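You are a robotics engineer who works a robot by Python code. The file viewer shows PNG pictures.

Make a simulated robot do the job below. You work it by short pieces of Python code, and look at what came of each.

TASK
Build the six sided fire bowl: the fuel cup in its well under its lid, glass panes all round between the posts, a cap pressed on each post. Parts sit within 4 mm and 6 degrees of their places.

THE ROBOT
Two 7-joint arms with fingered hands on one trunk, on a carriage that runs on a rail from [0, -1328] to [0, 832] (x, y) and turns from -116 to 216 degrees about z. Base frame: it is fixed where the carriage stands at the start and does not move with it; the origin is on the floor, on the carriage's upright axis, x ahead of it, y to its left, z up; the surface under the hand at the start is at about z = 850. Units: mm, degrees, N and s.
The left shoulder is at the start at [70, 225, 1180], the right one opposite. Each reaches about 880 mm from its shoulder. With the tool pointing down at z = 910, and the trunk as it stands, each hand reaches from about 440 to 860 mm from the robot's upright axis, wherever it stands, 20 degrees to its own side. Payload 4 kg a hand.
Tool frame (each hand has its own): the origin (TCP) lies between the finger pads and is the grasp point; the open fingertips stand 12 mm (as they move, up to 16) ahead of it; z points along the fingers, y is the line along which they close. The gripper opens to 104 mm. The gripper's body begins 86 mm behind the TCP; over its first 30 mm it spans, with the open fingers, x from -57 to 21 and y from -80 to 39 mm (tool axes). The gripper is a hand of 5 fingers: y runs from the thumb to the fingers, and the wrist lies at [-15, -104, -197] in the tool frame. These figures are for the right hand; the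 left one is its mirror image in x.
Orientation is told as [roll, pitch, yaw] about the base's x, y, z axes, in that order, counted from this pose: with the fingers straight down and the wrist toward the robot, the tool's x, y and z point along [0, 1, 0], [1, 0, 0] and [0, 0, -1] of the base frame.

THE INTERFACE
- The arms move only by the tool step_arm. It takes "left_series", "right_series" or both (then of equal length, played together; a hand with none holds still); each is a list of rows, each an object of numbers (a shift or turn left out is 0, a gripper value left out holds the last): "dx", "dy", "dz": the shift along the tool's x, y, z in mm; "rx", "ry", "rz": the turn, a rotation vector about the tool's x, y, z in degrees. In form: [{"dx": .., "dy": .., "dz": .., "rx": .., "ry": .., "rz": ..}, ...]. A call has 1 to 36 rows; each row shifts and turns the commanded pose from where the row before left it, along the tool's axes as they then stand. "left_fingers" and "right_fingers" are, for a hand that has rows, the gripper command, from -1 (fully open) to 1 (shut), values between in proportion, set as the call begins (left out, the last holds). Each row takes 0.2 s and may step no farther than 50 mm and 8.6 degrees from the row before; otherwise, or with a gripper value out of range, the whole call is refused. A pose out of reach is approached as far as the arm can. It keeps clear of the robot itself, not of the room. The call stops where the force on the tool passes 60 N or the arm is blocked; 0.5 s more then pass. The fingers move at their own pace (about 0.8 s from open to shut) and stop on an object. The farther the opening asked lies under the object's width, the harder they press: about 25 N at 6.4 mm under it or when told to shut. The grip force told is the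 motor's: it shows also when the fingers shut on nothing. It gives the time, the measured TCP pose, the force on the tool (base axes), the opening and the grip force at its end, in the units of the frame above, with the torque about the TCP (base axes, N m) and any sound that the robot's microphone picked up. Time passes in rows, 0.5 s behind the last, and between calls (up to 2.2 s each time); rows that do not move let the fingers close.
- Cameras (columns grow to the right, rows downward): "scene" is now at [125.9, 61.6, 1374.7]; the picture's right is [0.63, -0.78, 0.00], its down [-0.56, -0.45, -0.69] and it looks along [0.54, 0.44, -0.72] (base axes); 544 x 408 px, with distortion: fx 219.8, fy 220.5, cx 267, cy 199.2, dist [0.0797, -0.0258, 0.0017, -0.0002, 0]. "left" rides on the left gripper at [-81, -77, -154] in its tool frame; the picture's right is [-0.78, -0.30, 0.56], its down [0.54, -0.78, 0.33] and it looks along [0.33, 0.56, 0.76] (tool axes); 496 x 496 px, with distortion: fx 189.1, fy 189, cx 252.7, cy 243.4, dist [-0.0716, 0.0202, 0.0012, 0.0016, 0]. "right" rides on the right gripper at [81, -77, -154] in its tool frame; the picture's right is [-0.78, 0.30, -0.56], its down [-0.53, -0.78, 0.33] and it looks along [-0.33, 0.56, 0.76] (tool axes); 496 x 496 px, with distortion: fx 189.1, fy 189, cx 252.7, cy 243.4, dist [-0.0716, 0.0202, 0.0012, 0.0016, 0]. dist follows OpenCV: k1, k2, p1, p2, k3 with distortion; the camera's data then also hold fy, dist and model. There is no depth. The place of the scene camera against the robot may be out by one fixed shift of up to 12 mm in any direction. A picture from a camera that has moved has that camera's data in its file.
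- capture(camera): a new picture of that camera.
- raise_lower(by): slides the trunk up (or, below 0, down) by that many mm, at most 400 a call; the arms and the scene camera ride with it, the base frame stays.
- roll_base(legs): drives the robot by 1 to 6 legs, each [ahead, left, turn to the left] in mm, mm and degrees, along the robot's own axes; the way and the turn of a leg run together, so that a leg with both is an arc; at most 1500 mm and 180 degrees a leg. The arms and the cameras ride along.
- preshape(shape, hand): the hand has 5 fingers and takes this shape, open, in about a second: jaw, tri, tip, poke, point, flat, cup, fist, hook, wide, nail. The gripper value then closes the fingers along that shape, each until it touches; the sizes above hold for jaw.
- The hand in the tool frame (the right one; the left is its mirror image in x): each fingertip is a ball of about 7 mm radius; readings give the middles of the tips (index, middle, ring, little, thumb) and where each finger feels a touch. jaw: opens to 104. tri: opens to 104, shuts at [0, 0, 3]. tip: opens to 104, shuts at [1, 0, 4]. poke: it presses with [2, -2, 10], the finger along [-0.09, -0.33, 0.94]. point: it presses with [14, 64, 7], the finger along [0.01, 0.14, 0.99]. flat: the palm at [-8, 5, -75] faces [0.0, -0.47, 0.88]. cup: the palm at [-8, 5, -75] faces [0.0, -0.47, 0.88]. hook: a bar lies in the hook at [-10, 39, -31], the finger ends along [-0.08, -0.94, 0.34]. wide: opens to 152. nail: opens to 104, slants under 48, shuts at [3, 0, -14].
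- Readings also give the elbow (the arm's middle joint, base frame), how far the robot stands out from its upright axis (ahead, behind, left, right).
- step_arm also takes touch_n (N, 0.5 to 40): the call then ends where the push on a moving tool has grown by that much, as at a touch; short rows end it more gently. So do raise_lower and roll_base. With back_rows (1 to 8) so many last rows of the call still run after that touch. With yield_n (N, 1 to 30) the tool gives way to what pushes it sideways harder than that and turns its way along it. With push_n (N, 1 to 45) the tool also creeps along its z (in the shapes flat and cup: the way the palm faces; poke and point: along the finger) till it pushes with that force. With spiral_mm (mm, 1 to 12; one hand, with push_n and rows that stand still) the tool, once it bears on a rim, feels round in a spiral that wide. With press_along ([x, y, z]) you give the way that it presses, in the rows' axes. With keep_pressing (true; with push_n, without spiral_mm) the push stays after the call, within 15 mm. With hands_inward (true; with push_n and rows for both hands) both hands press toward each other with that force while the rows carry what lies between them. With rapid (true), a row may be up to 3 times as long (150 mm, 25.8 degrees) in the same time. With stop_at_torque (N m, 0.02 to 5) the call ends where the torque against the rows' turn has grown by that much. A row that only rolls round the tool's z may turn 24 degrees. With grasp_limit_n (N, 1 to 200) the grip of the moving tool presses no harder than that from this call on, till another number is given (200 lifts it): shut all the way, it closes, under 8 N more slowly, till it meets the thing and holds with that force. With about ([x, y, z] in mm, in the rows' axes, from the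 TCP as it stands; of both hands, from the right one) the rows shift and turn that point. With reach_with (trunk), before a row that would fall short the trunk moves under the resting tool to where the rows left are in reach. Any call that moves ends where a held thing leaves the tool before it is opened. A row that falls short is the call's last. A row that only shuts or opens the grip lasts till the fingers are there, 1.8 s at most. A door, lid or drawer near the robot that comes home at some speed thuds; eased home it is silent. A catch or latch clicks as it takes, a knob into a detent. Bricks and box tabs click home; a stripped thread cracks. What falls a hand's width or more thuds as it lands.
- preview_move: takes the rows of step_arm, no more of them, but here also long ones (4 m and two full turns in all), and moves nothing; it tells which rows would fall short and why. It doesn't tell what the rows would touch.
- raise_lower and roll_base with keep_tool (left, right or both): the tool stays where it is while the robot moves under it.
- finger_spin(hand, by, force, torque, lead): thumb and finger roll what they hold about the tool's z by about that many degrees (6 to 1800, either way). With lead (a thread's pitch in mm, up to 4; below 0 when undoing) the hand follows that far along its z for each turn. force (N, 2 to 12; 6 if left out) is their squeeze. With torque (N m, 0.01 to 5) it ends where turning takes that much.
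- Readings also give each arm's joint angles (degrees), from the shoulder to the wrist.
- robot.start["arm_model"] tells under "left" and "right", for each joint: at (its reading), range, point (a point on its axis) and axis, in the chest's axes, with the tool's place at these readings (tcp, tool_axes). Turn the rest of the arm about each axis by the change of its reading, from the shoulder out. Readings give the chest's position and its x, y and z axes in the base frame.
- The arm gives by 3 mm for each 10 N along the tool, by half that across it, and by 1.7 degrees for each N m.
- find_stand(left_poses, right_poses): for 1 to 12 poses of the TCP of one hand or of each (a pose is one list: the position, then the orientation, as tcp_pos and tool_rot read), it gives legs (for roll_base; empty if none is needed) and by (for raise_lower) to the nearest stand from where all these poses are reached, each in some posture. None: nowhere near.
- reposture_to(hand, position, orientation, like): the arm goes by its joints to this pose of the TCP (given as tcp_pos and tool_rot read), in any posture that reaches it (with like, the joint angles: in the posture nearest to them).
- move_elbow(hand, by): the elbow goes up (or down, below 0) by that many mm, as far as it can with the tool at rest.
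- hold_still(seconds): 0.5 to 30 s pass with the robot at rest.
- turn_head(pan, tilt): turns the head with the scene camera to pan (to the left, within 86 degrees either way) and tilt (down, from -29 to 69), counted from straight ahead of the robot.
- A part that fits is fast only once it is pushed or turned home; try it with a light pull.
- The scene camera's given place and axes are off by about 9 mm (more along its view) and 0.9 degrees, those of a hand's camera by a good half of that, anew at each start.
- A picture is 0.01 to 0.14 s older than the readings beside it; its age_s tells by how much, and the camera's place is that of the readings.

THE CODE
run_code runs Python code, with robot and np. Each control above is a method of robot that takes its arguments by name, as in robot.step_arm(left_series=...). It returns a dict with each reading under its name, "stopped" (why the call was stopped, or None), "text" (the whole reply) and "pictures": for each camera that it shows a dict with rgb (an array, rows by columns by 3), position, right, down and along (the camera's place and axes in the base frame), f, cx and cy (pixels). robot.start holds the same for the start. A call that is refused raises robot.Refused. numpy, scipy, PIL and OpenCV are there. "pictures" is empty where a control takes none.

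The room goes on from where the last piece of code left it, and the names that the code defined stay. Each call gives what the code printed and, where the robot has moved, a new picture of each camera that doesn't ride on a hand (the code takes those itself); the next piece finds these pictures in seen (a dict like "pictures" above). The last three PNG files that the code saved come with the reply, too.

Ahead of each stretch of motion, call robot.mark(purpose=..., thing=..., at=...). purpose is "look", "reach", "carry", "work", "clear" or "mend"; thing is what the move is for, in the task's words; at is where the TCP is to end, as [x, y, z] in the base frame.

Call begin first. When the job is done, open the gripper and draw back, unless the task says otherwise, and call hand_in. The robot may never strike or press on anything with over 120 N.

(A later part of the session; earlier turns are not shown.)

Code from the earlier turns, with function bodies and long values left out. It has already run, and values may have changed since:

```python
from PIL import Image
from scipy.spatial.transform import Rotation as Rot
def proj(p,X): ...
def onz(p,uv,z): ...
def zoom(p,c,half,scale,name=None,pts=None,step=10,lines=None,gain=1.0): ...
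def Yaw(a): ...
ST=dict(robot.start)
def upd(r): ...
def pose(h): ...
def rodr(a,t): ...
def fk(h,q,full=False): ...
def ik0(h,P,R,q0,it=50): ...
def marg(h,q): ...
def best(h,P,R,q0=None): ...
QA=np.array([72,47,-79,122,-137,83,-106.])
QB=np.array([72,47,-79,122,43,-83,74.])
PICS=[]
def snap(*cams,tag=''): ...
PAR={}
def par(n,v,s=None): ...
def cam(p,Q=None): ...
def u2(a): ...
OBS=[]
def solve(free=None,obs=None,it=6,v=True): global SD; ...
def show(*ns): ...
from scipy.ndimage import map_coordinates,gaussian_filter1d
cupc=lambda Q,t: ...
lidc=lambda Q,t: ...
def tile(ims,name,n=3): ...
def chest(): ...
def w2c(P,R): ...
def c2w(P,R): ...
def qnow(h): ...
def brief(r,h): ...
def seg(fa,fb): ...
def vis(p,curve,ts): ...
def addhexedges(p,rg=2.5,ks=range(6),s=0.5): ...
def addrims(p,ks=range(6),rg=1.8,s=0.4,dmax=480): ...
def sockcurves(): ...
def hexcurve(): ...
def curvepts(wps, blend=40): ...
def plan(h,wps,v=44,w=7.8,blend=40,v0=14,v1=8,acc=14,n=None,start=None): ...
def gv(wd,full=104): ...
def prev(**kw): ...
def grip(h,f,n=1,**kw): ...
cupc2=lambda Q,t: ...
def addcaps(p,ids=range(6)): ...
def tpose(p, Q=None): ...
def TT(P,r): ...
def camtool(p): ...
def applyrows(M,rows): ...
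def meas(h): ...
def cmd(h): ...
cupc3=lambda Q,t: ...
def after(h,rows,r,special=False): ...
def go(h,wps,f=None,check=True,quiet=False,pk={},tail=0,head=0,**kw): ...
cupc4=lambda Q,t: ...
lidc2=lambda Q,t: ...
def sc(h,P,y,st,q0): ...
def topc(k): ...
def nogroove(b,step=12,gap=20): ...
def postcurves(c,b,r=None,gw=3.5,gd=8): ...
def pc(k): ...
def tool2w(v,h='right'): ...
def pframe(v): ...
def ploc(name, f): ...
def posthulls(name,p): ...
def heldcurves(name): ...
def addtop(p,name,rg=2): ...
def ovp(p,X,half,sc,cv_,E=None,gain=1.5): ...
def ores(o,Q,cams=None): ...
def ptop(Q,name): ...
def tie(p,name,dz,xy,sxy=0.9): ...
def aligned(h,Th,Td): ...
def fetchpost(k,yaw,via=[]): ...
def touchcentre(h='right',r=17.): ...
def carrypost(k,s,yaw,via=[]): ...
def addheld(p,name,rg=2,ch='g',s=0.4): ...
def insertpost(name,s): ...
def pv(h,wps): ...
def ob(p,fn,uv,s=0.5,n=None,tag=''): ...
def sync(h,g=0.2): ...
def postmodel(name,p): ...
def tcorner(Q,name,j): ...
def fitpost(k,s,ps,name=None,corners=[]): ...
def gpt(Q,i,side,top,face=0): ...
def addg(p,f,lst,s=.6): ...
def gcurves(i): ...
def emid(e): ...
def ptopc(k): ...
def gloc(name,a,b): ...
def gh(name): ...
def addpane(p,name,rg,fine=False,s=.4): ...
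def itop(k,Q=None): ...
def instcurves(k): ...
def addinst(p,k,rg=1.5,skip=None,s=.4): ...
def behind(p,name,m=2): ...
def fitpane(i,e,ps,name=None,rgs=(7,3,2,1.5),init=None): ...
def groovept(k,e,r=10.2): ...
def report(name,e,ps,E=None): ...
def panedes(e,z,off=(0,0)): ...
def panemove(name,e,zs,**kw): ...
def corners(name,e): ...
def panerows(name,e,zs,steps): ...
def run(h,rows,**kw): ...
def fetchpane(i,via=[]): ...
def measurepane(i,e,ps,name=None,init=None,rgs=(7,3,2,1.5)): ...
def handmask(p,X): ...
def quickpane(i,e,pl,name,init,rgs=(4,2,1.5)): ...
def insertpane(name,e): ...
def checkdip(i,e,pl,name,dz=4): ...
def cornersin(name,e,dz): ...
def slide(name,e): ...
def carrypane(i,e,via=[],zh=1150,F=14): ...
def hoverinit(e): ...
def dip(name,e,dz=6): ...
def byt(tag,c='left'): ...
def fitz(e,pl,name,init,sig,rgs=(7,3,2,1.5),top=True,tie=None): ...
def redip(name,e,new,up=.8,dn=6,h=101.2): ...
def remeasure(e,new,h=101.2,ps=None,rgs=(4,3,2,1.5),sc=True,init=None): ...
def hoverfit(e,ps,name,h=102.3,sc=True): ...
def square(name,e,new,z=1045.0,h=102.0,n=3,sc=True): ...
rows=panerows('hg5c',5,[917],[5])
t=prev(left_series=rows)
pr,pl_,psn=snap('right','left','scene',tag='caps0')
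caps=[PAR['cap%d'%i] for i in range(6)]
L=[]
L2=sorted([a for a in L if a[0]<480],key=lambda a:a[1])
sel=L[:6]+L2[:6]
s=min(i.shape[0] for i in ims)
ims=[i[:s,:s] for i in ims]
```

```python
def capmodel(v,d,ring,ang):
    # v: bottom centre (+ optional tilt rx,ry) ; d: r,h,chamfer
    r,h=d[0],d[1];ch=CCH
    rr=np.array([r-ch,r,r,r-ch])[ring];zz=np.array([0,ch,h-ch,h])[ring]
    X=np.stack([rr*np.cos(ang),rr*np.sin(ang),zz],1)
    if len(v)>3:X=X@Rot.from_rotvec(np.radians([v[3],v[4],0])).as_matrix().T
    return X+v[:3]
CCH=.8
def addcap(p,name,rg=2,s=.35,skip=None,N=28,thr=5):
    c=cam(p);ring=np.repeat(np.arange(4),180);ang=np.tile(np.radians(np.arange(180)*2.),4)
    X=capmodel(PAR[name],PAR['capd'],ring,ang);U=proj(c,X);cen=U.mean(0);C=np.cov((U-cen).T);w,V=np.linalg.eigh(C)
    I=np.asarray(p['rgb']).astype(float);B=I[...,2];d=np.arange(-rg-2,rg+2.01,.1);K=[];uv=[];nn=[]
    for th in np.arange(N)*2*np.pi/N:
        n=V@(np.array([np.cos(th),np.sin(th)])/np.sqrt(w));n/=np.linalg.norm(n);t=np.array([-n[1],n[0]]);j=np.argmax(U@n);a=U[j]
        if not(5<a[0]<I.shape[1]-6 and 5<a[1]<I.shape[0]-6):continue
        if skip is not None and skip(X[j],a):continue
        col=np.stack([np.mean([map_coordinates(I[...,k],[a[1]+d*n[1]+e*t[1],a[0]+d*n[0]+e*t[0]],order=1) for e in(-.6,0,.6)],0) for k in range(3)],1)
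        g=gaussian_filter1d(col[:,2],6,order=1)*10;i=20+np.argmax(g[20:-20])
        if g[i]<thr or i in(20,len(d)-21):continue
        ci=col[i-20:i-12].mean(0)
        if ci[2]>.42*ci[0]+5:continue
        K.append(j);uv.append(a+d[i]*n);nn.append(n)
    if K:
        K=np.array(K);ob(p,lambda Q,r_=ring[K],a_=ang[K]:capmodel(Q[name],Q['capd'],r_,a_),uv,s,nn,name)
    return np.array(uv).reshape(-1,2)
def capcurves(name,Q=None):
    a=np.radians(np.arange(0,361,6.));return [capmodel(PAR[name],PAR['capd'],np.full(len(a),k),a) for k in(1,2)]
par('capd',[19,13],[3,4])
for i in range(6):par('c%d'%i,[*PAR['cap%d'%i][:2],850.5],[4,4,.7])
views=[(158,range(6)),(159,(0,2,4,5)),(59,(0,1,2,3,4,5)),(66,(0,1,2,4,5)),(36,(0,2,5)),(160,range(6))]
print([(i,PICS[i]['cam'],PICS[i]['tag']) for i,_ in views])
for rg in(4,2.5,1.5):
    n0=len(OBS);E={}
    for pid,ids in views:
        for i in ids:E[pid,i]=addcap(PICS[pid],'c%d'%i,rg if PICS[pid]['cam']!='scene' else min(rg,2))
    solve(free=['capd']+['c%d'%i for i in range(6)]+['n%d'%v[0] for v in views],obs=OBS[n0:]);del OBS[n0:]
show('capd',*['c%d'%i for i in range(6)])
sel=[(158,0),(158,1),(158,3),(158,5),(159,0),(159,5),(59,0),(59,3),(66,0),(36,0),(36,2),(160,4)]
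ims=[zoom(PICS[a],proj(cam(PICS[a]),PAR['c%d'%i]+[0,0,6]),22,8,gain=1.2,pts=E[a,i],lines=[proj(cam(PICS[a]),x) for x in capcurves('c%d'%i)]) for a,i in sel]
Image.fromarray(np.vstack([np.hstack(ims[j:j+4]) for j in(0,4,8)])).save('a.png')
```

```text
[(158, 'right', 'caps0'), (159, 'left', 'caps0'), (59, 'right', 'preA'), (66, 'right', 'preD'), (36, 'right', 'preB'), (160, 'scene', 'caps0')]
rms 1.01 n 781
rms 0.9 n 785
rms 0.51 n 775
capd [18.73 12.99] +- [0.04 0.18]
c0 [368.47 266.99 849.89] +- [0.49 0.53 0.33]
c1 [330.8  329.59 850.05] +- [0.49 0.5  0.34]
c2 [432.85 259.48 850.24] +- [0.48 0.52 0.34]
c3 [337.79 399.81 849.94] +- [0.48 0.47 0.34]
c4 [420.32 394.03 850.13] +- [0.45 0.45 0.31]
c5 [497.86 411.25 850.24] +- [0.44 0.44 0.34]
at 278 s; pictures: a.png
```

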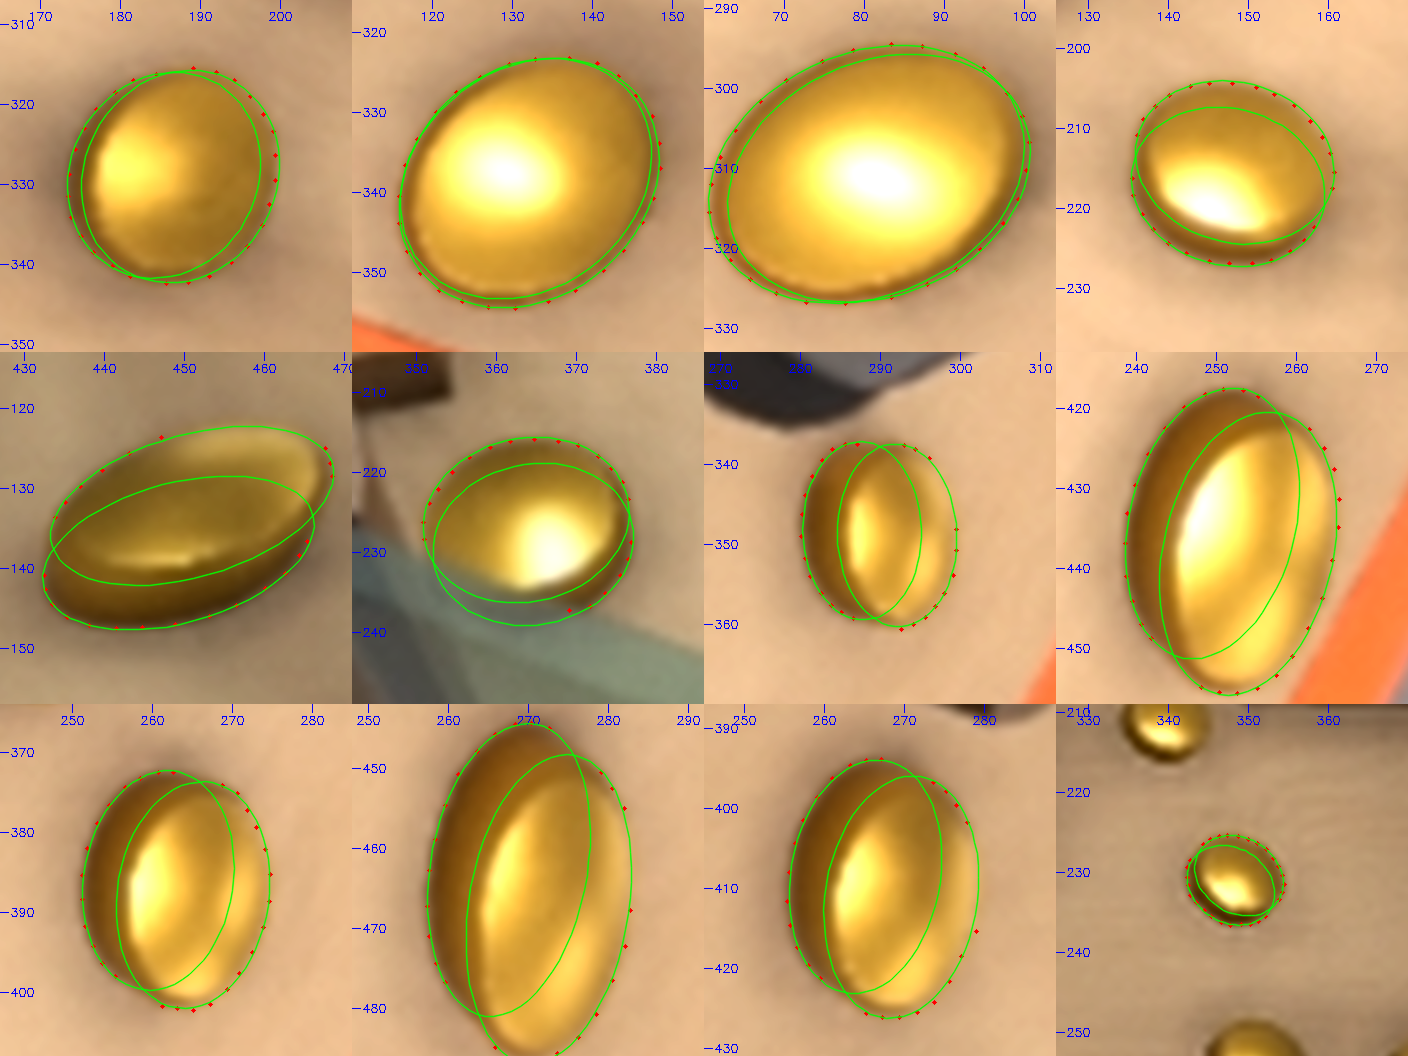

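```python
pL=PICS[159];st=pL['st'];M0=TT(st['left_tcp_pos'],st['left_tool_rot']);cL=cam(pL)
def simcam(p,M0,M):
    c=cam(p);D=M@np.linalg.inv(M0);R=D[:3,:3]@c['_R']
    return dict(c,position=(D@[*c['position'],1])[:3],right=R[:,0],down=R[:,1],along=R[:,2],_R=R)
tops=np.array([itop(k)+[0,0,7] for k in range(6)])
for P_ in([520,1060,1000],[600,1060,1000],[650,1050,1000]):
  for yaw in(-60,-75,-90,-105):
    for tilt in(0,20):
        R_=rodr(u2(yaw+90),np.radians(-tilt))@Yaw(yaw)
        c=simcam(pL,M0,TT(P_,R_));U=proj(c,tops);v=tops-c['position'];d=np.linalg.norm(v,axis=1);off=np.degrees(np.arccos(v@c['along']/d))
        b=best('left',*w2c(P_,R_),np.array([85.,45,-110,85,90,-40,0]))
        print(P_,yaw,tilt,'marg %.0f'%b[0],'cam',c['position'].round(),'off',off.round(),'U',U.round().astype(int).tolist())
```

```text
[520, 1060, 1000] -60 0 marg 61 cam [ 415. 1086. 1152.] off [41. 43. 63. 66. 58. 49.] U [[199, 95], [262, 76], [424, -109], [-10000, -10000], [283, -41], [217, 45]]
[520, 1060, 1000] -60 20 marg 51 cam [ 391. 1127. 1117.] off [29. 35. 56. 57. 47. 36.] U [[240, 143], [285, 121], [398, 22], [387, 7], [313, 64], [261, 112]]
[520, 1060, 1000] -75 0 marg 52 cam [ 425. 1112. 1152.] off [38. 38. 55. 57. 51. 44.] U [[167, 131], [224, 104], [311, -7], [287, -32], [222, 29], [177, 91]]
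[520, 1060, 1000] -75 20 marg 40 cam [ 413. 1158. 1117.] off [25. 28. 46. 47. 38. 29.] U [[211, 169], [255, 144], [329, 72], [315, 66], [266, 104], [226, 144]]
[520, 1060, 1000] -90 0 marg 44 cam [ 442. 1135. 1152.] off [37. 35. 49. 50. 45. 41.] U [[141, 168], [193, 132], [251, 43], [227, 33], [179, 79], [145, 133]]
[520, 1060, 1000] -90 20 marg 28 cam [ 442. 1182. 1117.] off [24. 24. 38. 37. 30. 26.] U [[185, 196], [228, 166], [283, 106], [269, 105], [230, 138], [196, 175]]
[520, 1060, 1000] -105 0 marg 38 cam [ 464. 1153. 1152.] off [38. 33. 43. 45. 42. 40.] U [[118, 206], [168, 162], [208, 83], [184, 81], [145, 124], [117, 176]]
[520, 1060, 1000] -105 20 marg 16 cam [ 476. 1198. 1117.] off [27. 21. 31. 30. 27. 27.] U [[161, 225], [205, 188], [248, 135], [233, 137], [198, 169], [167, 205]]
[600, 1060, 1000] -60 0 marg 55 cam [ 495. 1086. 1152.] off [45. 52. 72. 72. 63. 52.] U [[233, 67], [333, 28], [-10000, -10000], [-10000, -10000], [336, -114], [248, 15]]
[600, 1060, 1000] -60 20 marg 48 cam [ 471. 1127. 1117.] off [34. 46. 66. 64. 52. 41.] U [[268, 122], [340, 84], [-10000, -10000], [481, -87], [348, 35], [285, 92]]
[600, 1060, 1000] -75 0 marg 46 cam [ 505. 1112. 1152.] off [40. 46. 63. 63. 55. 46.] U [[196, 103], [276, 60], [402, -117], [345, -114], [251, -5], [201, 65]]
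[600, 1060, 1000] -75 20 marg 23 cam [ 493. 1158. 1117.] off [28. 38. 55. 53. 42. 33.] U [[236, 148], [297, 110], [385, 24], [353, 33], [290, 83], [246, 126]]
[600, 1060, 1000] -90 0 marg 32 cam [ 522. 1135. 1152.] off [37. 41. 55. 55. 48. 42.] U [[166, 139], [233, 90], [296, -9], [258, -6], [201, 53], [164, 109]]
[600, 1060, 1000] -90 20 marg -99 cam [ 522. 1182. 1117.] off [24. 31. 46. 43. 34. 27.] U [[209, 174], [264, 134], [319, 74], [294, 82], [249, 119], [214, 157]]
[600, 1060, 1000] -105 0 marg 5 cam [ 544. 1153. 1152.] off [36. 36. 48. 48. 43. 40.] U [[140, 174], [200, 120], [238, 44], [206, 51], [162, 100], [134, 151]]
[600, 1060, 1000] -105 20 marg -99 cam [ 556. 1198. 1117.] off [24. 25. 37. 34. 28. 25.] U [[183, 200], [235, 157], [275, 108], [252, 118], [215, 152], [185, 187]]
[650, 1050, 1000] -60 0 marg 39 cam [ 545. 1076. 1152.] off [47. 59. 78. 75. 66. 55.] U [[260, 50], [407, -20], [-10000, -10000], [-10000, -10000], [-10000, -10000], [271, -7]]
[650, 1050, 1000] -60 20 marg 28 cam [ 521. 1117. 1117.] off [38. 53. 72. 68. 56. 44.] U [[288, 108], [392, 51], [-10000, -10000], [-10000, -10000], [376, 10], [303, 79]]
[650, 1050, 1000] -75 0 marg 17 cam [ 555. 1102. 1152.] off [42. 52. 68. 66. 57. 48.] U [[217, 86], [320, 27], [-10000, -10000], [-10000, -10000], [274, -32], [218, 49]]
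[650, 1050, 1000] -75 20 marg -99 cam [ 543. 1148. 1117.] off [31. 45. 61. 57. 46. 35.] U [[254, 135], [332, 86], [446, -31], [384, 5], [307, 68], [260, 115]]
[650, 1050, 1000] -90 0 marg -99 cam [ 572. 1125. 1152.] off [38. 46. 60. 58. 50. 43.] U [[184, 120], [265, 62], [336, -57], [282, -37], [216, 35], [178, 94]]
[650, 1050, 1000] -90 20 marg -99 cam [ 572. 1172. 1117.] off [25. 37. 51. 46. 37. 29.] U [[225, 160], [290, 113], [347, 50], [313, 65], [262, 108], [226, 146]]
[650, 1050, 1000] -105 0 marg -99 cam [ 594. 1143. 1152.] off [36. 40. 52. 51. 45. 40.] U [[156, 155], [224, 93], [262, 16], [222, 31], [175, 84], [146, 135]]
[650, 1050, 1000] -105 20 marg -99 cam [ 606. 1188. 1117.] off [23. 30. 41. 37. 30. 25.] U [[199, 186], [257, 137], [294, 91], [266, 105], [226, 141], [196, 175]]
at 278 s; pictures: none, as the robot has not moved
```

```python
P,R=cmd('left');Rp=rodr(u2(0),np.radians(-8))@Yaw(-90);park=[520,1045,1010]
wp=[([P[0],P[1],1110],-60),([540,960,1110],-80),(park,Rp)]
if pv('left',[([P[0],P[1],P[2]+20],R)]+wp):
    robot.mark(purpose='clear',thing='glass pane',at=park)
    go('left',[([P[0],P[1],P[2]+20],R)],f=gv(26),head=2,quiet=True,pk=dict(v0=8,v1=14))
    go('left',wp,pk=dict(blend=[35,70]));sync('left')
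    pl_=snap('left',tag='park');Image.fromarray(np.asarray(pl_['rgb'])).resize((992,992),Image.LANCZOS).save('a.png')
print(QA,QB,ST['right_joint angles'] if 'right_joint angles' in ST else None)
for nm,pts,z in[('cap',[PAR['c%d'%i] for i in range(6)],862),('post',[itop(k) for k in range(6)],1060)]:
    for i,x in enumerate(pts):
        print(nm,i,[(y,int(best('right',*w2c([x[0],x[1],z],Yaw(y)),QA)[0])) for y in(-60,-45,-30,-15,0,15,30)])
```

```text
every row is in reach
t 283.5 stop: None | left [520.3, 1045.4, 1008.9] [-0.1, -8.2, -90.0] F [0.6, 0.5, 0.2] T [0.0, 0.0, 0.01] w 24.7 g 0.2
    left_fingertips: [[-9.0, 20.0, 4.0], [8.8, 20.4, 3.7], [24.9, -7.0, -56.6], [35.8, -8.4, -62.4], [-0.4, -21.1, 3.3]]
    left_joint angles: [63.9, 58.4, -91.5, 61.6, 138.7, -68.3, -107.5]
    left joints allow a turn about the tool's z of: [90.0, -60.0]
    meas-cmd [ 0.3   0.4  -1.11] [-0.2   0.1  -0.01]
[  72.   47.  -79.  122. -137.   83. -106.] [ 72.  47. -79. 122.  43. -83.  74.] [88.2, 86.0, -129.3, 117.3, -156.9, 31.5, -107.7]
cap 0 [(-60, 4), (-45, -7), (-30, -16), (-15, -5), (0, 8), (15, 17), (30, 18)]
cap 1 [(-60, 4), (-45, -6), (-30, -17), (-15, -17), (0, -6), (15, 8), (30, 11)]
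cap 2 [(-60, 10), (-45, 0), (-30, -11), (-15, 0), (0, 14), (15, 21), (30, 22)]
cap 3 [(-60, 9), (-45, 0), (-30, -9), (-15, -19), (0, -13), (15, 2), (30, 7)]
cap 4 [(-60, 15), (-45, 7), (-30, -2), (-15, -14), (0, -5), (15, 7), (30, 15)]
cap 5 [(-60, 20), (-45, 13), (-30, 5), (-15, -4), (0, -5), (15, 10), (30, 20)]
post 0 [(-60, -99), (-45, 6), (-30, 13), (-15, 19), (0, 24), (15, 27), (30, 30)]
post 1 [(-60, -2), (-45, 3), (-30, 8), (-15, 13), (0, 17), (15, 21), (30, 24)]
post 2 [(-60, 9), (-45, 10), (-30, 12), (-15, 16), (0, 22), (15, 20), (30, 15)]
post 3 [(-60, 18), (-45, 17), (-30, 13), (-15, 9), (0, 7), (15, 2), (30, 4)]
post 4 [(-60, 25), (-45, 27), (-30, 23), (-15, 19), (0, 15), (15, 18), (30, 29)]
post 5 [(-60, 28), (-45, 33), (-30, 32), (-15, 31), (0, 31), (15, 35), (30, 30)]
at 284 s; pictures: scene, a.png
```

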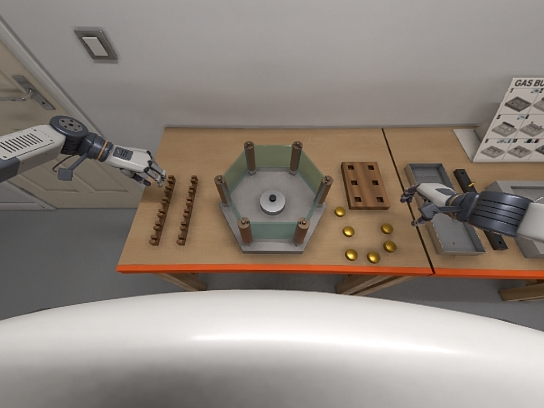

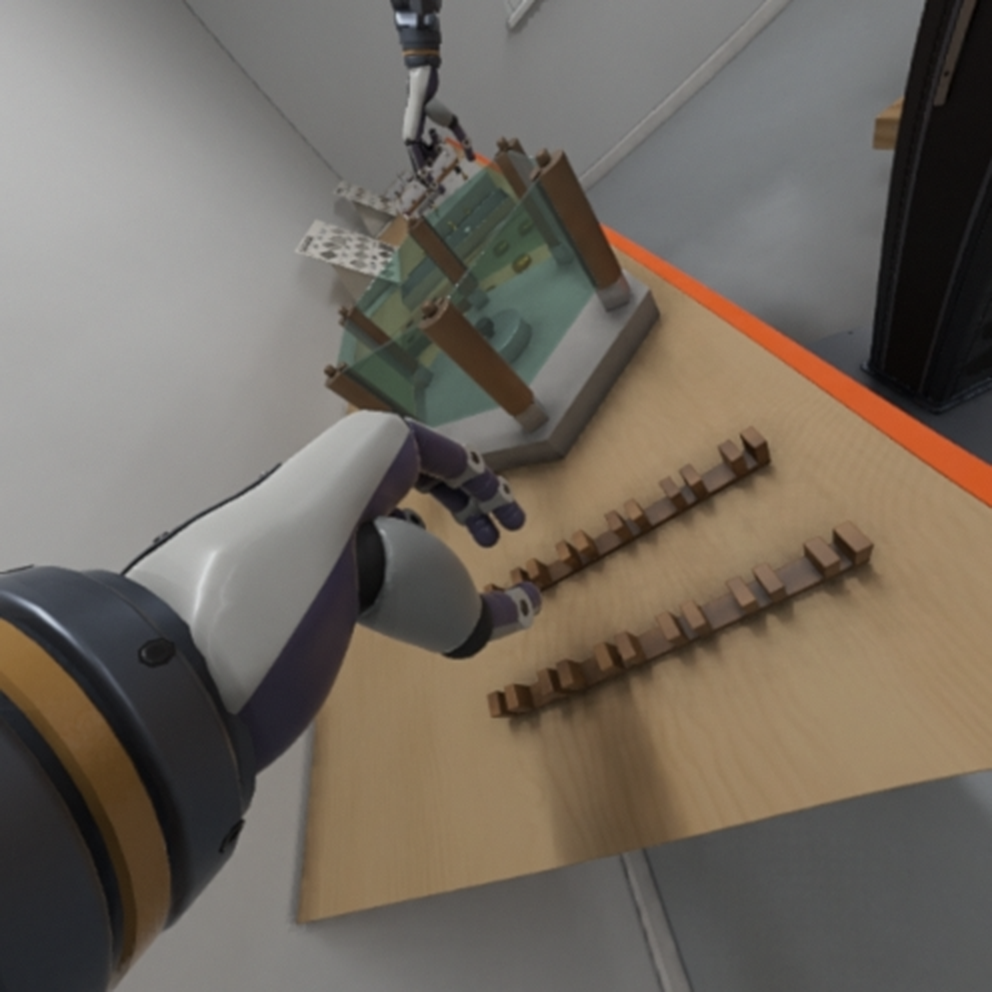

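```python
print(robot.start['arm_model']['right']['range'])
qn=np.array(ST['right_joint angles'])
for nm,pts,z in[('cap',[PAR['c%d'%i] for i in range(6)],862),('post',[itop(k) for k in range(6)],1060)]:
    for i,x in enumerate(pts):
        for y in(15,30,45):
            b=best('right',*w2c([x[0],x[1],z],Yaw(y)),QA);print(nm,i,y,int(b[0]),b[1].round().astype(int).tolist(),end=' | ')
        print()
pr,psn=snap('right','scene',tag='caps1')
print('tray',[onz(cam(psn),np.array(u),875.) for u in[(349,206),(388,206),(343,162),(377,162)]])
```

```text
[[-66.0, 170.0], [-23.0, 147.0], [-147.0, 147.0], [2.0, 144.0], [-164.0, 164.0], [-115.0, 115.0], [-172.0, 172.0]]
cap 0 15 17 [-13, 65, -33, 95, -146, 14, -155] | cap 0 30 18 [28, 74, -86, 91, -143, -1, -153] | cap 0 45 16 [64, 69, -131, 86, -145, -15, -152] | 
cap 1 15 8 [-28, 52, -16, 105, -155, 25, -161] | cap 1 30 11 [-11, 68, -43, 102, -150, 12, -160] | cap 1 45 11 [34, 73, -96, 98, -152, -1, -155] | 
cap 2 15 21 [17, 67, -64, 86, -141, 12, -151] | cap 2 30 22 [57, 66, -117, 81, -141, -6, -144] | cap 2 45 9 [70, 60, -138, 75, -149, -20, -140] | 
cap 3 15 2 [-26, 38, -14, 109, -162, 36, -167] | cap 3 30 7 [-12, 57, -38, 107, -157, 25, -160] | cap 3 45 11 [19, 67, -76, 103, -152, 12, -160] | 
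cap 4 15 7 [-8, 41, -25, 100, -156, 38, -164] | cap 4 30 15 [16, 58, -61, 96, -148, 22, -157] | cap 4 45 16 [53, 60, -110, 92, -148, 5, -149] | 
cap 5 15 10 [11, 41, -40, 88, -153, 38, -158] | cap 5 30 20 [43, 52, -89, 85, -143, 18, -148] | cap 5 45 20 [68, 47, -127, 80, -140, -1, -143] | 
post 0 15 27 [73, 5, -93, 66, -136, 57, -120] | post 0 30 30 [74, 7, -93, 65, -126, 47, -140] | post 0 45 10 [88, 4, -121, 62, -89, 26, -161] | 
post 1 15 21 [75, -1, -102, 86, -143, 71, -95] | post 1 30 24 [76, 2, -103, 87, -140, 60, -108] | post 1 45 28 [72, 5, -98, 87, -135, 53, -130] | 
post 2 15 20 [91, 0, -124, 120, -143, 77, -58] | post 2 30 15 [97, 1, -129, 121, -148, 63, -64] | post 2 45 12 [83, 15, -117, 121, -151, 60, -96] | 
post 3 15 2 [94, 30, -136, 137, -162, 71, -64] | post 3 30 4 [44, 50, -81, 137, -160, 70, -123] | post 3 45 9 [18, 45, -49, 134, -148, 70, -160] | 
post 4 15 18 [67, 54, -93, 116, -146, 56, -116] | post 4 30 29 [64, 56, -88, 113, -135, 47, -140] | post 4 45 21 [94, 51, -126, 109, -120, 23, -150] | 
post 5 15 35 [81, 28, -106, 82, -129, 45, -120] | post 5 30 30 [87, 28, -115, 79, -113, 31, -141] | post 5 45 -6 [83, 29, -109, 74, -90, 30, -179] | 
tray [array([508.67, 381.93, 875.  ]), array([509.77, 242.89, 875.  ]), array([714.94, 370.36, 875.  ]), array([713.92, 233.76, 875.  ])]
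at 284 s; pictures: none, as the robot has not moved
```

```python
CZ=862.0
def chain(pairs):
    w=[]
    for i,k,yp,yk in pairs:
        c=PAR['c%d'%i];t=itop(k)
        w+=[([c[0],c[1],960],yp),([c[0],c[1],CZ],yp),([c[0],c[1],1000],yp),([(c[0]+t[0])/2,440,1090],(yp+yk)/2),([t[0],t[1],1090],yk),([t[0],t[1],1052],yk),([t[0],t[1],1090],yk),([440,430,1090],(yk+30)/2)]
    return w
for pr_ in[[(2,0,30,30),(5,5,30,0)],[(2,0,30,30),(0,1,30,15)],[(2,0,30,30),(1,2,30,15)],[(2,0,30,30),(3,3,35,-30)],[(2,0,30,30),(4,4,30,30)]]:
    print(pr_);pv('right',chain(pr_))
```

```text
[(2, 0, 30, 30), (5, 5, 30, 0)]
right hand would fall short: row 1, 3, 4 (row 1: joint 3 at its end (1 is at the shoulder); short by 6.0 mm and 3.0 degrees; another posture of the arm reaches the last pose; with reach_with the robot looks for a place from which the rows are in reach)
[(2, 0, 30, 30), (0, 1, 30, 15)]
right hand would fall short: row 1, 3, 4, 11 (row 1: joint 3 at its end (1 is at the shoulder); short by 6.0 mm and 3.0 degrees; another posture of the arm reaches the last pose; with reach_with the robot looks for a place from which the rows are in reach)
[(2, 0, 30, 30), (1, 2, 30, 15)]
right hand would fall short: row 1, 3, 4, 13 (row 1: joint 3 at its end (1 is at the shoulder); short by 6.0 mm and 3.0 degrees; another posture of the arm reaches the last pose; with reach_with the robot looks for a place from which the rows are in reach)
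[(2, 0, 30, 30), (3, 3, 35, -30)]
right hand would fall short: row 1, 3, 4, 12, 13, 14, 15 (row 1: joint 3 at its end (1 is at the shoulder); short by 6.0 mm and 3.0 degrees; another posture of the arm reaches the last pose; with reach_with the robot looks for a place from which the rows are in reach)
[(2, 0, 30, 30), (4, 4, 30, 30)]
right hand would fall short: row 1, 3, 4 (row 1: joint 3 at its end (1 is at the shoulder); short by 6.0 mm and 3.0 degrees; another posture of the arm reaches the last pose; with reach_with the robot looks for a place from which the rows are in reach)
at 284 s; pictures: scene
```

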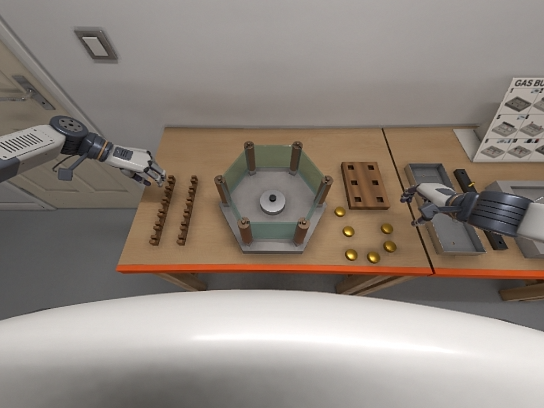

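```python
def pvq(h,wps):
    P,R=cmd(h);rows=[]
    for p,y in wps:
        Rn=Yaw(y) if np.isscalar(y) else y;p=np.array(p,float)
        rows.append(dict(zip(('dx','dy','dz','rx','ry','rz'),[float(a) for a in(*(R.T@(p-P)),*np.degrees(Rot.from_matrix(R.T@Rn).as_rotvec()))])));P,R=p,Rn
    t=prev(**{h+'_series':rows});return 'OK' if 'every row is in reach' in t else t.split('\n')[0][28:150]
def sh(w,d): return [(np.array(p,float)+d,y) for p,y in w]
for dz in(0,80,130,180):
    print('dz',dz)
    for nm,pts,z in[('cap',[PAR['c%d'%i] for i in range(6)],862),('post',[itop(k) for k in range(6)],1070)]:
        print('  ',nm,[[int(best('right',*w2c([x[0],x[1],z+dz],Yaw(y)),QA)[0]) for y in(-30,0,15,30)] for x in pts])
        if dz==0:print('  B',nm,[[int(best('right',*w2c([x[0],x[1],z+dz],Yaw(y)),np.array([40.,50,-70,100,20,-40,30]))[0]) for y in(-30,0,15,30)] for x in pts])
```

```text
dz 0
   cap [[-16, 8, 17, 18], [-17, -6, 8, 11], [-11, 14, 21, 22], [-9, -13, 2, 7], [-2, -5, 7, 15], [5, -5, 10, 20]]
  B cap [[40, 45, 48, 53], [33, 36, 38, 42], [49, 53, 57, 53], [32, 32, 34, 37], [41, 42, 44, 47], [50, 53, 55, 59]]
   post [[14, 24, 28, 30], [8, 17, 21, 25], [12, 22, 22, 16], [12, 6, 3, 5], [24, 16, 19, 30], [33, 32, 35, 30]]
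  B post [[14, 24, 28, 30], [8, 18, 22, 26], [13, 21, 23, 21], [12, 6, 5, 6], [29, 26, 27, 29], [39, 49, 52, 54]]
dz 80
   cap [[-9, 8, 18, 21], [-16, -5, 6, 15], [-3, 18, 25, -34], [-7, -9, 4, 11], [0, -2, 10, 19], [10, 1, 14, 23]]
   post [[16, 26, 30, 32], [9, 18, 23, 26], [13, 21, 17, 16], [6, 0, -1, 0], [23, 20, 21, 24], [35, 39, 43, 27]]
dz 130
   cap [[-4, -3, 6, 4], [-13, -5, -6, 3], [2, 21, 28, -28], [-5, -6, 6, 14], [3, 1, 14, 21], [12, 6, 17, 27]]
   post [[16, 26, 30, 32], [9, 18, 23, 26], [14, 19, 16, 14], [4, -2, -3, -2], [22, 19, 20, 23], [35, 42, 43, 24]]
dz 180
   cap [[1, 10, 22, 24], [-7, -5, 6, 14], [8, 26, 19, -26], [0, 0, 5, 8], [9, 6, 17, 20], [17, 12, 22, 28]]
   post [[16, 26, 30, 32], [8, 18, 23, 26], [16, 19, 16, 14], [4, -2, -3, -2], [22, 19, 20, 23], [33, 44, 42, 20]]
at 284 s; pictures: none, as the robot has not moved
```

```python
c=PAR['c2'];Pq=[float(c[0]),float(c[1]),1010.]
b=best('right',*w2c(Pq,Yaw(25)),np.array([40.,50,-70,100,20,-40,30]));print(b)
# the swing of the hand on the way, by joint interpolation
q0=np.array(ST['right_joint angles']);q1=b[1]
Pc,Rc_=w2c([0,0,0],np.eye(3))
for s in np.linspace(0,1,11):
    p,r=fk('right',q0+s*(q1-q0))[:2];pw=Rc_.T@(p-Pc);rw=Rc_.T@r
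    print(round(s,1),pw.round(),'z',rw[:,2].round(2),'cam',(pw+rw@[81,-77,-154]).round())
```

```text
(np.float64(38.441321056292935), array([-15.4 ,  48.41,  10.86, 105.56,  64.04, -58.68, -24.81]), array([  31.88, -502.44, -193.8 ]))
0.0 [ 420.  270. 1020.] z [ 0.  0. -1.] cam [ 343.  351. 1174.]
0.1 [ 441.  356. 1044.] z [-0.03  0.46 -0.89] cam [ 389.  370. 1227.]
0.2 [ 475.  432. 1096.] z [ 0.05  0.83 -0.56] cam [ 435.  366. 1270.]
0.3 [ 519.  474. 1164.] z [ 0.23  0.97 -0.11] cam [ 474.  340. 1291.]
0.4 [ 568.  471. 1224.] z [0.5  0.81 0.31] cam [ 497.  303. 1279.]
0.5 [ 612.  424. 1252.] z [0.76 0.4  0.51] cam [ 498.  272. 1238.]
0.6 [ 635.  353. 1233.] z [ 0.91 -0.11  0.4 ] cam [ 476.  260. 1184.]
0.7 [ 624.  286. 1174.] z [ 0.86 -0.5   0.02] cam [ 438.  271. 1139.]
0.8 [ 578.  247. 1097.] z [ 0.63 -0.62 -0.47] cam [ 395.  294. 1119.]
0.9 [ 509.  241. 1035.] z [ 0.29 -0.42 -0.86] cam [ 359.  309. 1130.]
1.0 [ 433.  259. 1010.] z [ 0.  0. -1.] cam [ 329.  300. 1164.]
at 284 s; pictures: none, as the robot has not moved
```

```python
for yaw,Pq in[(0,[433,259,1010.]),(15,[433,259,1000.]),(15,[433,259,960.])]:
    q1,e=ik0('right',*w2c(Pq,Yaw(yaw)),np.array([80,80,-120,112,23,-31,72.]),100);print(yaw,q1.round(),e,marg('right',q1).min())
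    L=[]
    for s in np.linspace(0,1,9):
        p,r=fk('right',q0+s*(q1-q0))[:2];pw=Rc_.T@(p-Pc);rw=Rc_.T@r
        print('  ',round(s,2),pw.round(),'z',rw[:,2].round(2),'cam',(pw+rw@[81,-77,-154]).round())
```

```text
0 [  80.   84. -121.  113.   25.  -29.   71.] 0.016667660275522234 25.909507500483173
   0.0 [ 420.  270. 1020.] z [ 0.  0. -1.] cam [ 343.  351. 1174.]
   0.12 [ 412.  330. 1029.] z [-0.02  0.55 -0.83] cam [ 388.  336. 1218.]
   0.25 [ 430.  367. 1059.] z [ 0.24  0.85 -0.47] cam [ 423.  281. 1228.]
   0.38 [ 462.  369. 1088.] z [ 0.63  0.77 -0.14] cam [ 424.  220. 1199.]
   0.5 [ 491.  342. 1099.] z [ 0.93  0.37 -0.05] cam [ 389.  190. 1150.]
   0.62 [ 503.  303. 1089.] z [ 0.96 -0.1  -0.25] cam [ 339.  209. 1111.]
   0.75 [ 492.  271. 1063.] z [ 0.71 -0.37 -0.59] cam [ 307.  264. 1104.]
   0.88 [ 466.  256. 1034.] z [ 0.32 -0.32 -0.89] cam [ 314.  319. 1129.]
   1.0 [ 433.  259. 1010.] z [ 0. -0. -1.] cam [ 356.  340. 1164.]
15 [  85.   83. -128.  108.   41.  -16.   44.] 0.006288624672231331 18.842913641798788
   0.0 [ 420.  270. 1020.] z [ 0.  0. -1.] cam [ 343.  351. 1174.]
   0.12 [ 407.  322. 1022.] z [-0.05  0.52 -0.85] cam [ 388.  334. 1211.]
   0.25 [ 420.  355. 1044.] z [ 0.18  0.83 -0.52] cam [ 424.  280. 1219.]
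   0.38 [ 450.  359. 1068.] z [ 0.56  0.8  -0.23] cam [ 428.  217. 1192.]
   0.5 [ 479.  336. 1077.] z [ 0.88  0.46 -0.13] cam [ 396.  179. 1146.]
   0.62 [ 493.  299. 1068.] z [ 0.96  0.01 -0.29] cam [ 345.  186. 1107.]
   0.75 [ 485.  267. 1045.] z [ 0.74 -0.29 -0.6 ] cam [ 306.  231. 1096.]
   0.88 [ 462.  253. 1019.] z [ 0.36 -0.29 -0.89] cam [ 302.  286. 1117.]
   1.0 [ 433.  259. 1000.] z [ 0. -0. -1.] cam [ 338.  317. 1154.]
15 [  76.   79. -125.  102.   21.  -13.   64.] 0.004129834644236804 22.228966277254642
   0.0 [ 420.  270. 1020.] z [ 0.  0. -1.] cam [ 343.  351. 1174.]
   0.12 [ 407.  316. 1016.] z [-0.04  0.5  -0.86] cam [ 389.  332. 1205.]
   0.25 [ 418.  346. 1028.] z [ 0.18  0.81 -0.56] cam [ 425.  277. 1205.]
   0.38 [ 443.  350. 1041.] z [ 0.55  0.78 -0.3 ] cam [ 428.  214. 1173.]
   0.5 [ 467.  330. 1041.] z [ 0.86  0.46 -0.23] cam [ 392.  176. 1123.]
   0.62 [ 477.  300. 1027.] z [ 0.92  0.03 -0.39] cam [ 338.  183. 1083.]
   0.75 [ 470.  274. 1004.] z [ 0.7  -0.26 -0.66] cam [ 297.  230. 1070.]
   0.88 [453. 260. 979.] z [ 0.33 -0.26 -0.91] cam [ 297.  286. 1085.]
   1.0 [433. 259. 960.] z [ 0.  0. -1.] cam [ 338.  317. 1114.]
at 284 s; pictures: none, as the robot has not moved
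```

```python
c=PAR['c2'];Pq=[float(c[0]),float(c[1]),960.]
q1,e=ik0('right',*w2c(Pq,Yaw(10)),np.array([52,72,-92,106,25,-28,50.]),100);print(q1.round(),e,marg('right',q1).min())
S_=[]
for s in np.linspace(0,1,9):
    p,r=fk('right',q0+s*(q1-q0))[:2];pw=Rc_.T@(p-Pc);rw=Rc_.T@r;S_.append(pw)
    print('  ',round(s,2),pw.round(),'z',rw[:,2].round(2),'cam',(pw+rw@[81,-77,-154]).round())
S_=np.array(S_)
if S_[:,1].max()<385 and S_[:,2].min()>950:
    robot.mark(purpose='reach',thing='cap',at=[Pq[0],Pq[1],CZ])
    r=upd(robot.reposture_to(hand='right',position=Pq,orientation=[0,0,10],like=[float(a) for a in q1]));brief(r,'right');sync('right')
    pr=snap('right',tag='abovec2');Image.fromarray(np.asarray(pr['rgb'])).resize((992,992),Image.LANCZOS).save('a.png')
```

```text
[ 47.  80. -92. 104.  26. -19.  58.] 0.016954517208734123 40.00331052537602
   0.0 [ 420.  270. 1020.] z [ 0.  0. -1.] cam [ 343.  351. 1174.]
   0.12 [ 410.  322. 1020.] z [-0.04  0.52 -0.85] cam [ 389.  334. 1208.]
   0.25 [ 425.  355. 1038.] z [ 0.2   0.83 -0.53] cam [ 426.  280. 1213.]
   0.38 [ 455.  359. 1056.] z [ 0.58  0.78 -0.23] cam [ 430.  218. 1181.]
   0.5 [ 483.  337. 1060.] z [ 0.89  0.44 -0.14] cam [ 396.  182. 1129.]
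   0.62 [ 495.  302. 1046.] z [ 0.95 -0.01 -0.3 ] cam [ 344.  192. 1085.]
   0.75 [ 487.  271. 1017.] z [ 0.73 -0.31 -0.61] cam [ 306.  241. 1069.]
   0.88 [462. 257. 986.] z [ 0.34 -0.3  -0.89] cam [ 305.  297. 1085.]
   1.0 [433. 259. 960.] z [ 0. -0. -1.] cam [ 343.  326. 1114.]
t 288.2 stop: None | right [432.2, 258.9, 959.0] [0.0, -0.2, 10.0] F [0.3, -0.2, -0.2] T [0.02, -0.01, 0.02] w 59.0 g 0.0
    right_fingertips: [[8.0, 36.3, 4.4], [-8.6, 35.5, 4.3], [-25.6, -7.2, -55.0], [-35.9, -9.7, -62.8], [0.1, -36.6, 2.6]]
    right_joint angles: [50.2, 81.0, -95.3, 104.9, 25.7, -19.0, 58.7]
at 288 s; pictures: scene, a.png
```

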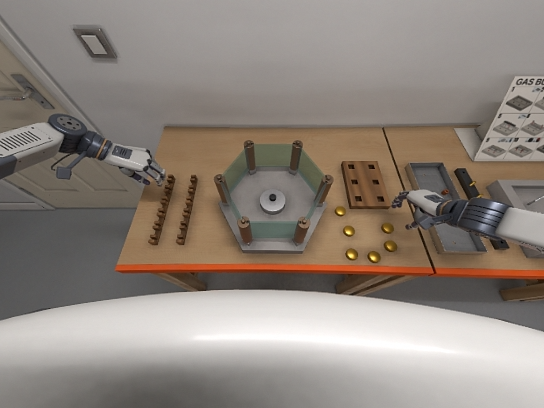

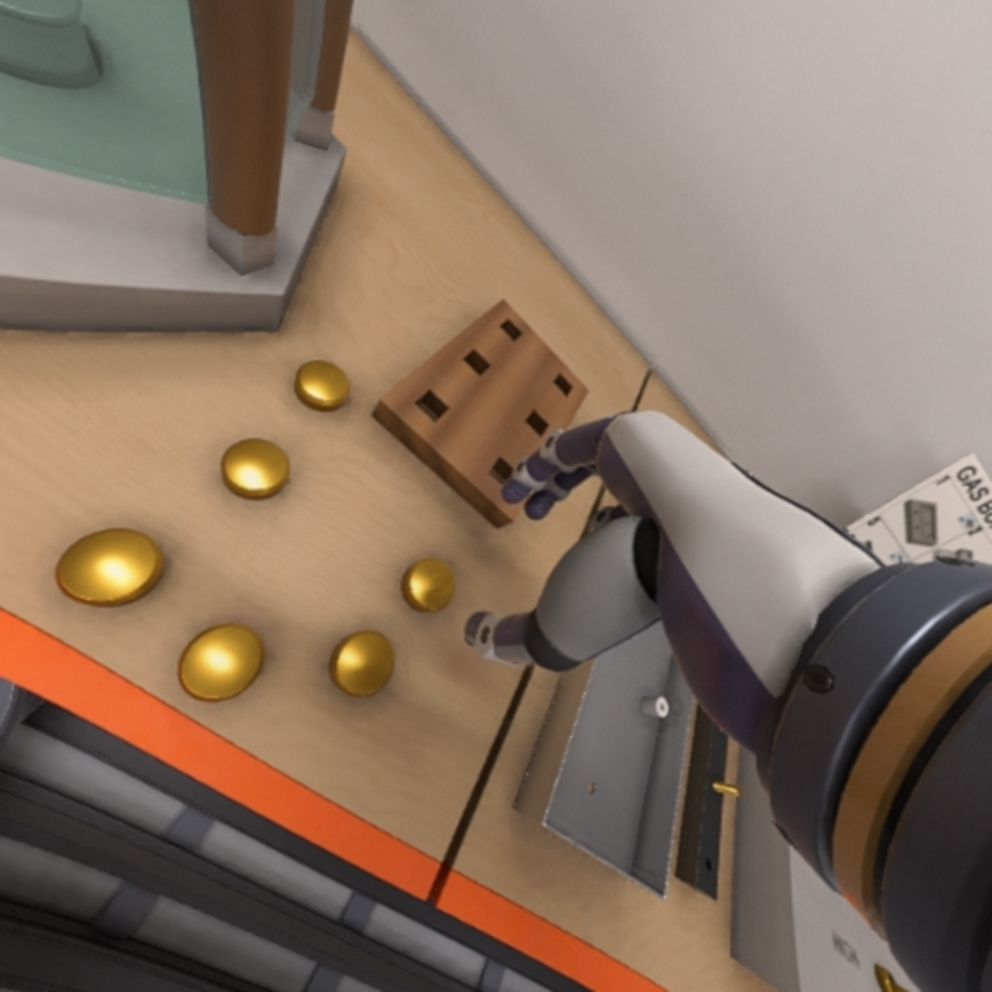

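```python
views=[(158,range(6)),(159,(0,2,4)),(59,(0,1,2,3,4,5)),(66,(0,1,2,4,5)),(36,(0,2,5)),(160,range(6)),(pr['id'],range(6))]
CCH=1.5;PAR['capd'][:]=[18.8,13.8]
for rg in(2.5,1.5):
    n0=len(OBS);E={}
    for pid,ids in views:
        for i in ids:E[pid,i]=addcap(PICS[pid],'c%d'%i,rg if PICS[pid]['cam']!='scene' else min(rg,2))
    solve(free=['capd']+['c%d'%i for i in range(6)]+['n%d'%v[0] for v in views],obs=OBS[n0:]);del OBS[n0:]
show('capd',*['c%d'%i for i in range(6)],'n%d'%pr['id'])
for pr_ in[[(2,0,10,25),(5,5,20,0)],[(2,0,10,25),(0,1,10,15)],[(2,0,10,25),(1,2,10,10)],[(2,0,10,25),(3,3,0,-30)],[(2,0,10,25),(4,4,10,10)]]:
    print(pr_,pvq('right',chain(pr_)[1:]))
```

```text
rms 0.75 n 928
rms 0.54 n 921
capd [18.69 14.24] +- [0.04 0.16]
c0 [368.57 267.25 849.59] +- [0.43 0.46 0.32]
c1 [331.   329.75 849.84] +- [0.43 0.44 0.33]
c2 [432.86 259.73 849.8 ] +- [0.43 0.46 0.32]
c3 [337.98 399.95 849.76] +- [0.43 0.43 0.33]
c4 [420.38 394.17 850.  ] +- [0.41 0.41 0.3 ]
c5 [497.78 411.37 850.37] +- [0.4  0.41 0.33]
n164 [ 0.33  0.13  2.27 -0.04 -0.16 -0.07] +- [0.5  0.52 0.33 0.1  0.09 0.06]
[(2, 0, 10, 25), (5, 5, 20, 0)] OK
[(2, 0, 10, 25), (0, 1, 10, 15)] OK
[(2, 0, 10, 25), (1, 2, 10, 10)] OK
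[(2, 0, 10, 25), (3, 3, 0, -30)] OK
[(2, 0, 10, 25), (4, 4, 10, 10)] OK
at 288 s; pictures: scene
```

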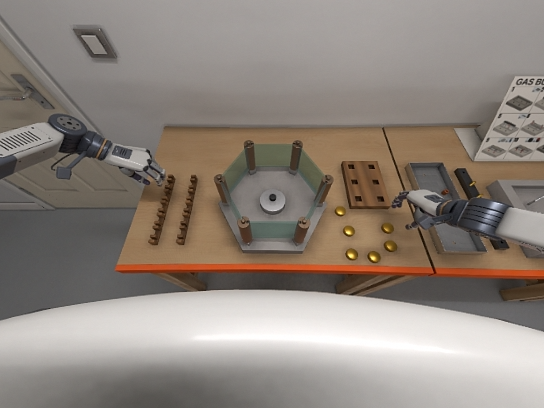

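```python
c=PAR['c2']
go('right',[([c[0]-.3,c[1]-.1,861],10)],f=gv(50),pk=dict(v0=10,v1=4,acc=9))
pr=snap('right',tag='prec2')
par('tmpc',PAR['c2'],[3,3,3])
def fingerskip(p):
    st=p['st'];h=p['cam'];M=TT(st[h+'_tcp_pos'],st[h+'_tool_rot']);c=cam(p);ft=np.array(st[h+'_fingertips'])
    # the thumb and the fingers as chains of balls (tool frame)
    B=[]
    for j,dirn in((4,[0,-.45,-.9]),(0,[0,.45,-.9]),(1,[0,.45,-.9])):
        for s in np.arange(0,40,4):B.append((ft[j]+s*np.array(dirn),8.5+s*.08))
    Bw=[((M@[*b,1])[:3],r) for b,r in B]
    def sk(X,a=None):
        v=X-c['position'];v=v/np.linalg.norm(v)
        return any(np.linalg.norm(np.cross(b-c['position'],v))<r for b,r in Bw)
    return sk
n0=len(OBS);E=addcap(pr,'tmpc',3,skip=fingerskip(pr));solve(free=['tmpc'],obs=OBS[n0:]);del OBS[n0:]
n0=len(OBS);E=addcap(pr,'tmpc',1.5,skip=fingerskip(pr));solve(free=['tmpc'],obs=OBS[n0:]);del OBS[n0:]
P,R=pose('right');print(PAR['tmpc'],'in hand',R.T@(PAR['tmpc']-P))
zoom(pr,proj(cam(pr),PAR['tmpc']),60,8,'a.png',pts=E,lines=[proj(cam(pr),x) for x in capcurves('tmpc')],gain=1.2);
```

```text
t 290.9 stop: stopped in row 8 (right hand): the force on the tool passed its limit at 66 N (the readings are from after the stop); the commanded pose is now the measured one | right [450.7, 253.0, 862.3] [0.5, -0.1, 16.5] F [-0.6, -1.3, 6.2] T [-0.05, 0.05, -0.03] w 51.8 g 0.0
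    right_fingertips: [[9.2, 33.8, 4.1], [-8.9, 34.2, 3.3], [-25.1, -6.8, -56.4], [-36.8, -7.9, -61.3], [0.5, -32.8, 4.0]]
    right_touch: [-, [-13.5, 32.8, 12.2], -, -, [4.0, -38.0, 11.9]]
    right_joint angles: [42.2, 67.0, -94.8, 81.9, 23.0, -4.3, 55.9]
    right joints allow a turn about the tool's z of: [210.0, -300.0]
    stops so far: 1, the hardest at 66 N
    stopped in row 8 (right hand): the force on the tool passed its limit at 66 N (the readings are from after the stop); the commanded pose is now the measured one
    meas-cmd [0. 0. 0.] [0. 0. 0.]
rms 1.0 n 13
rms 0.79 n 26
[439.7  261.   843.43] in hand [10.63 -8.3  18.95]
at 291 s; hardest force stop 66 N; pictures: scene, a.png
```

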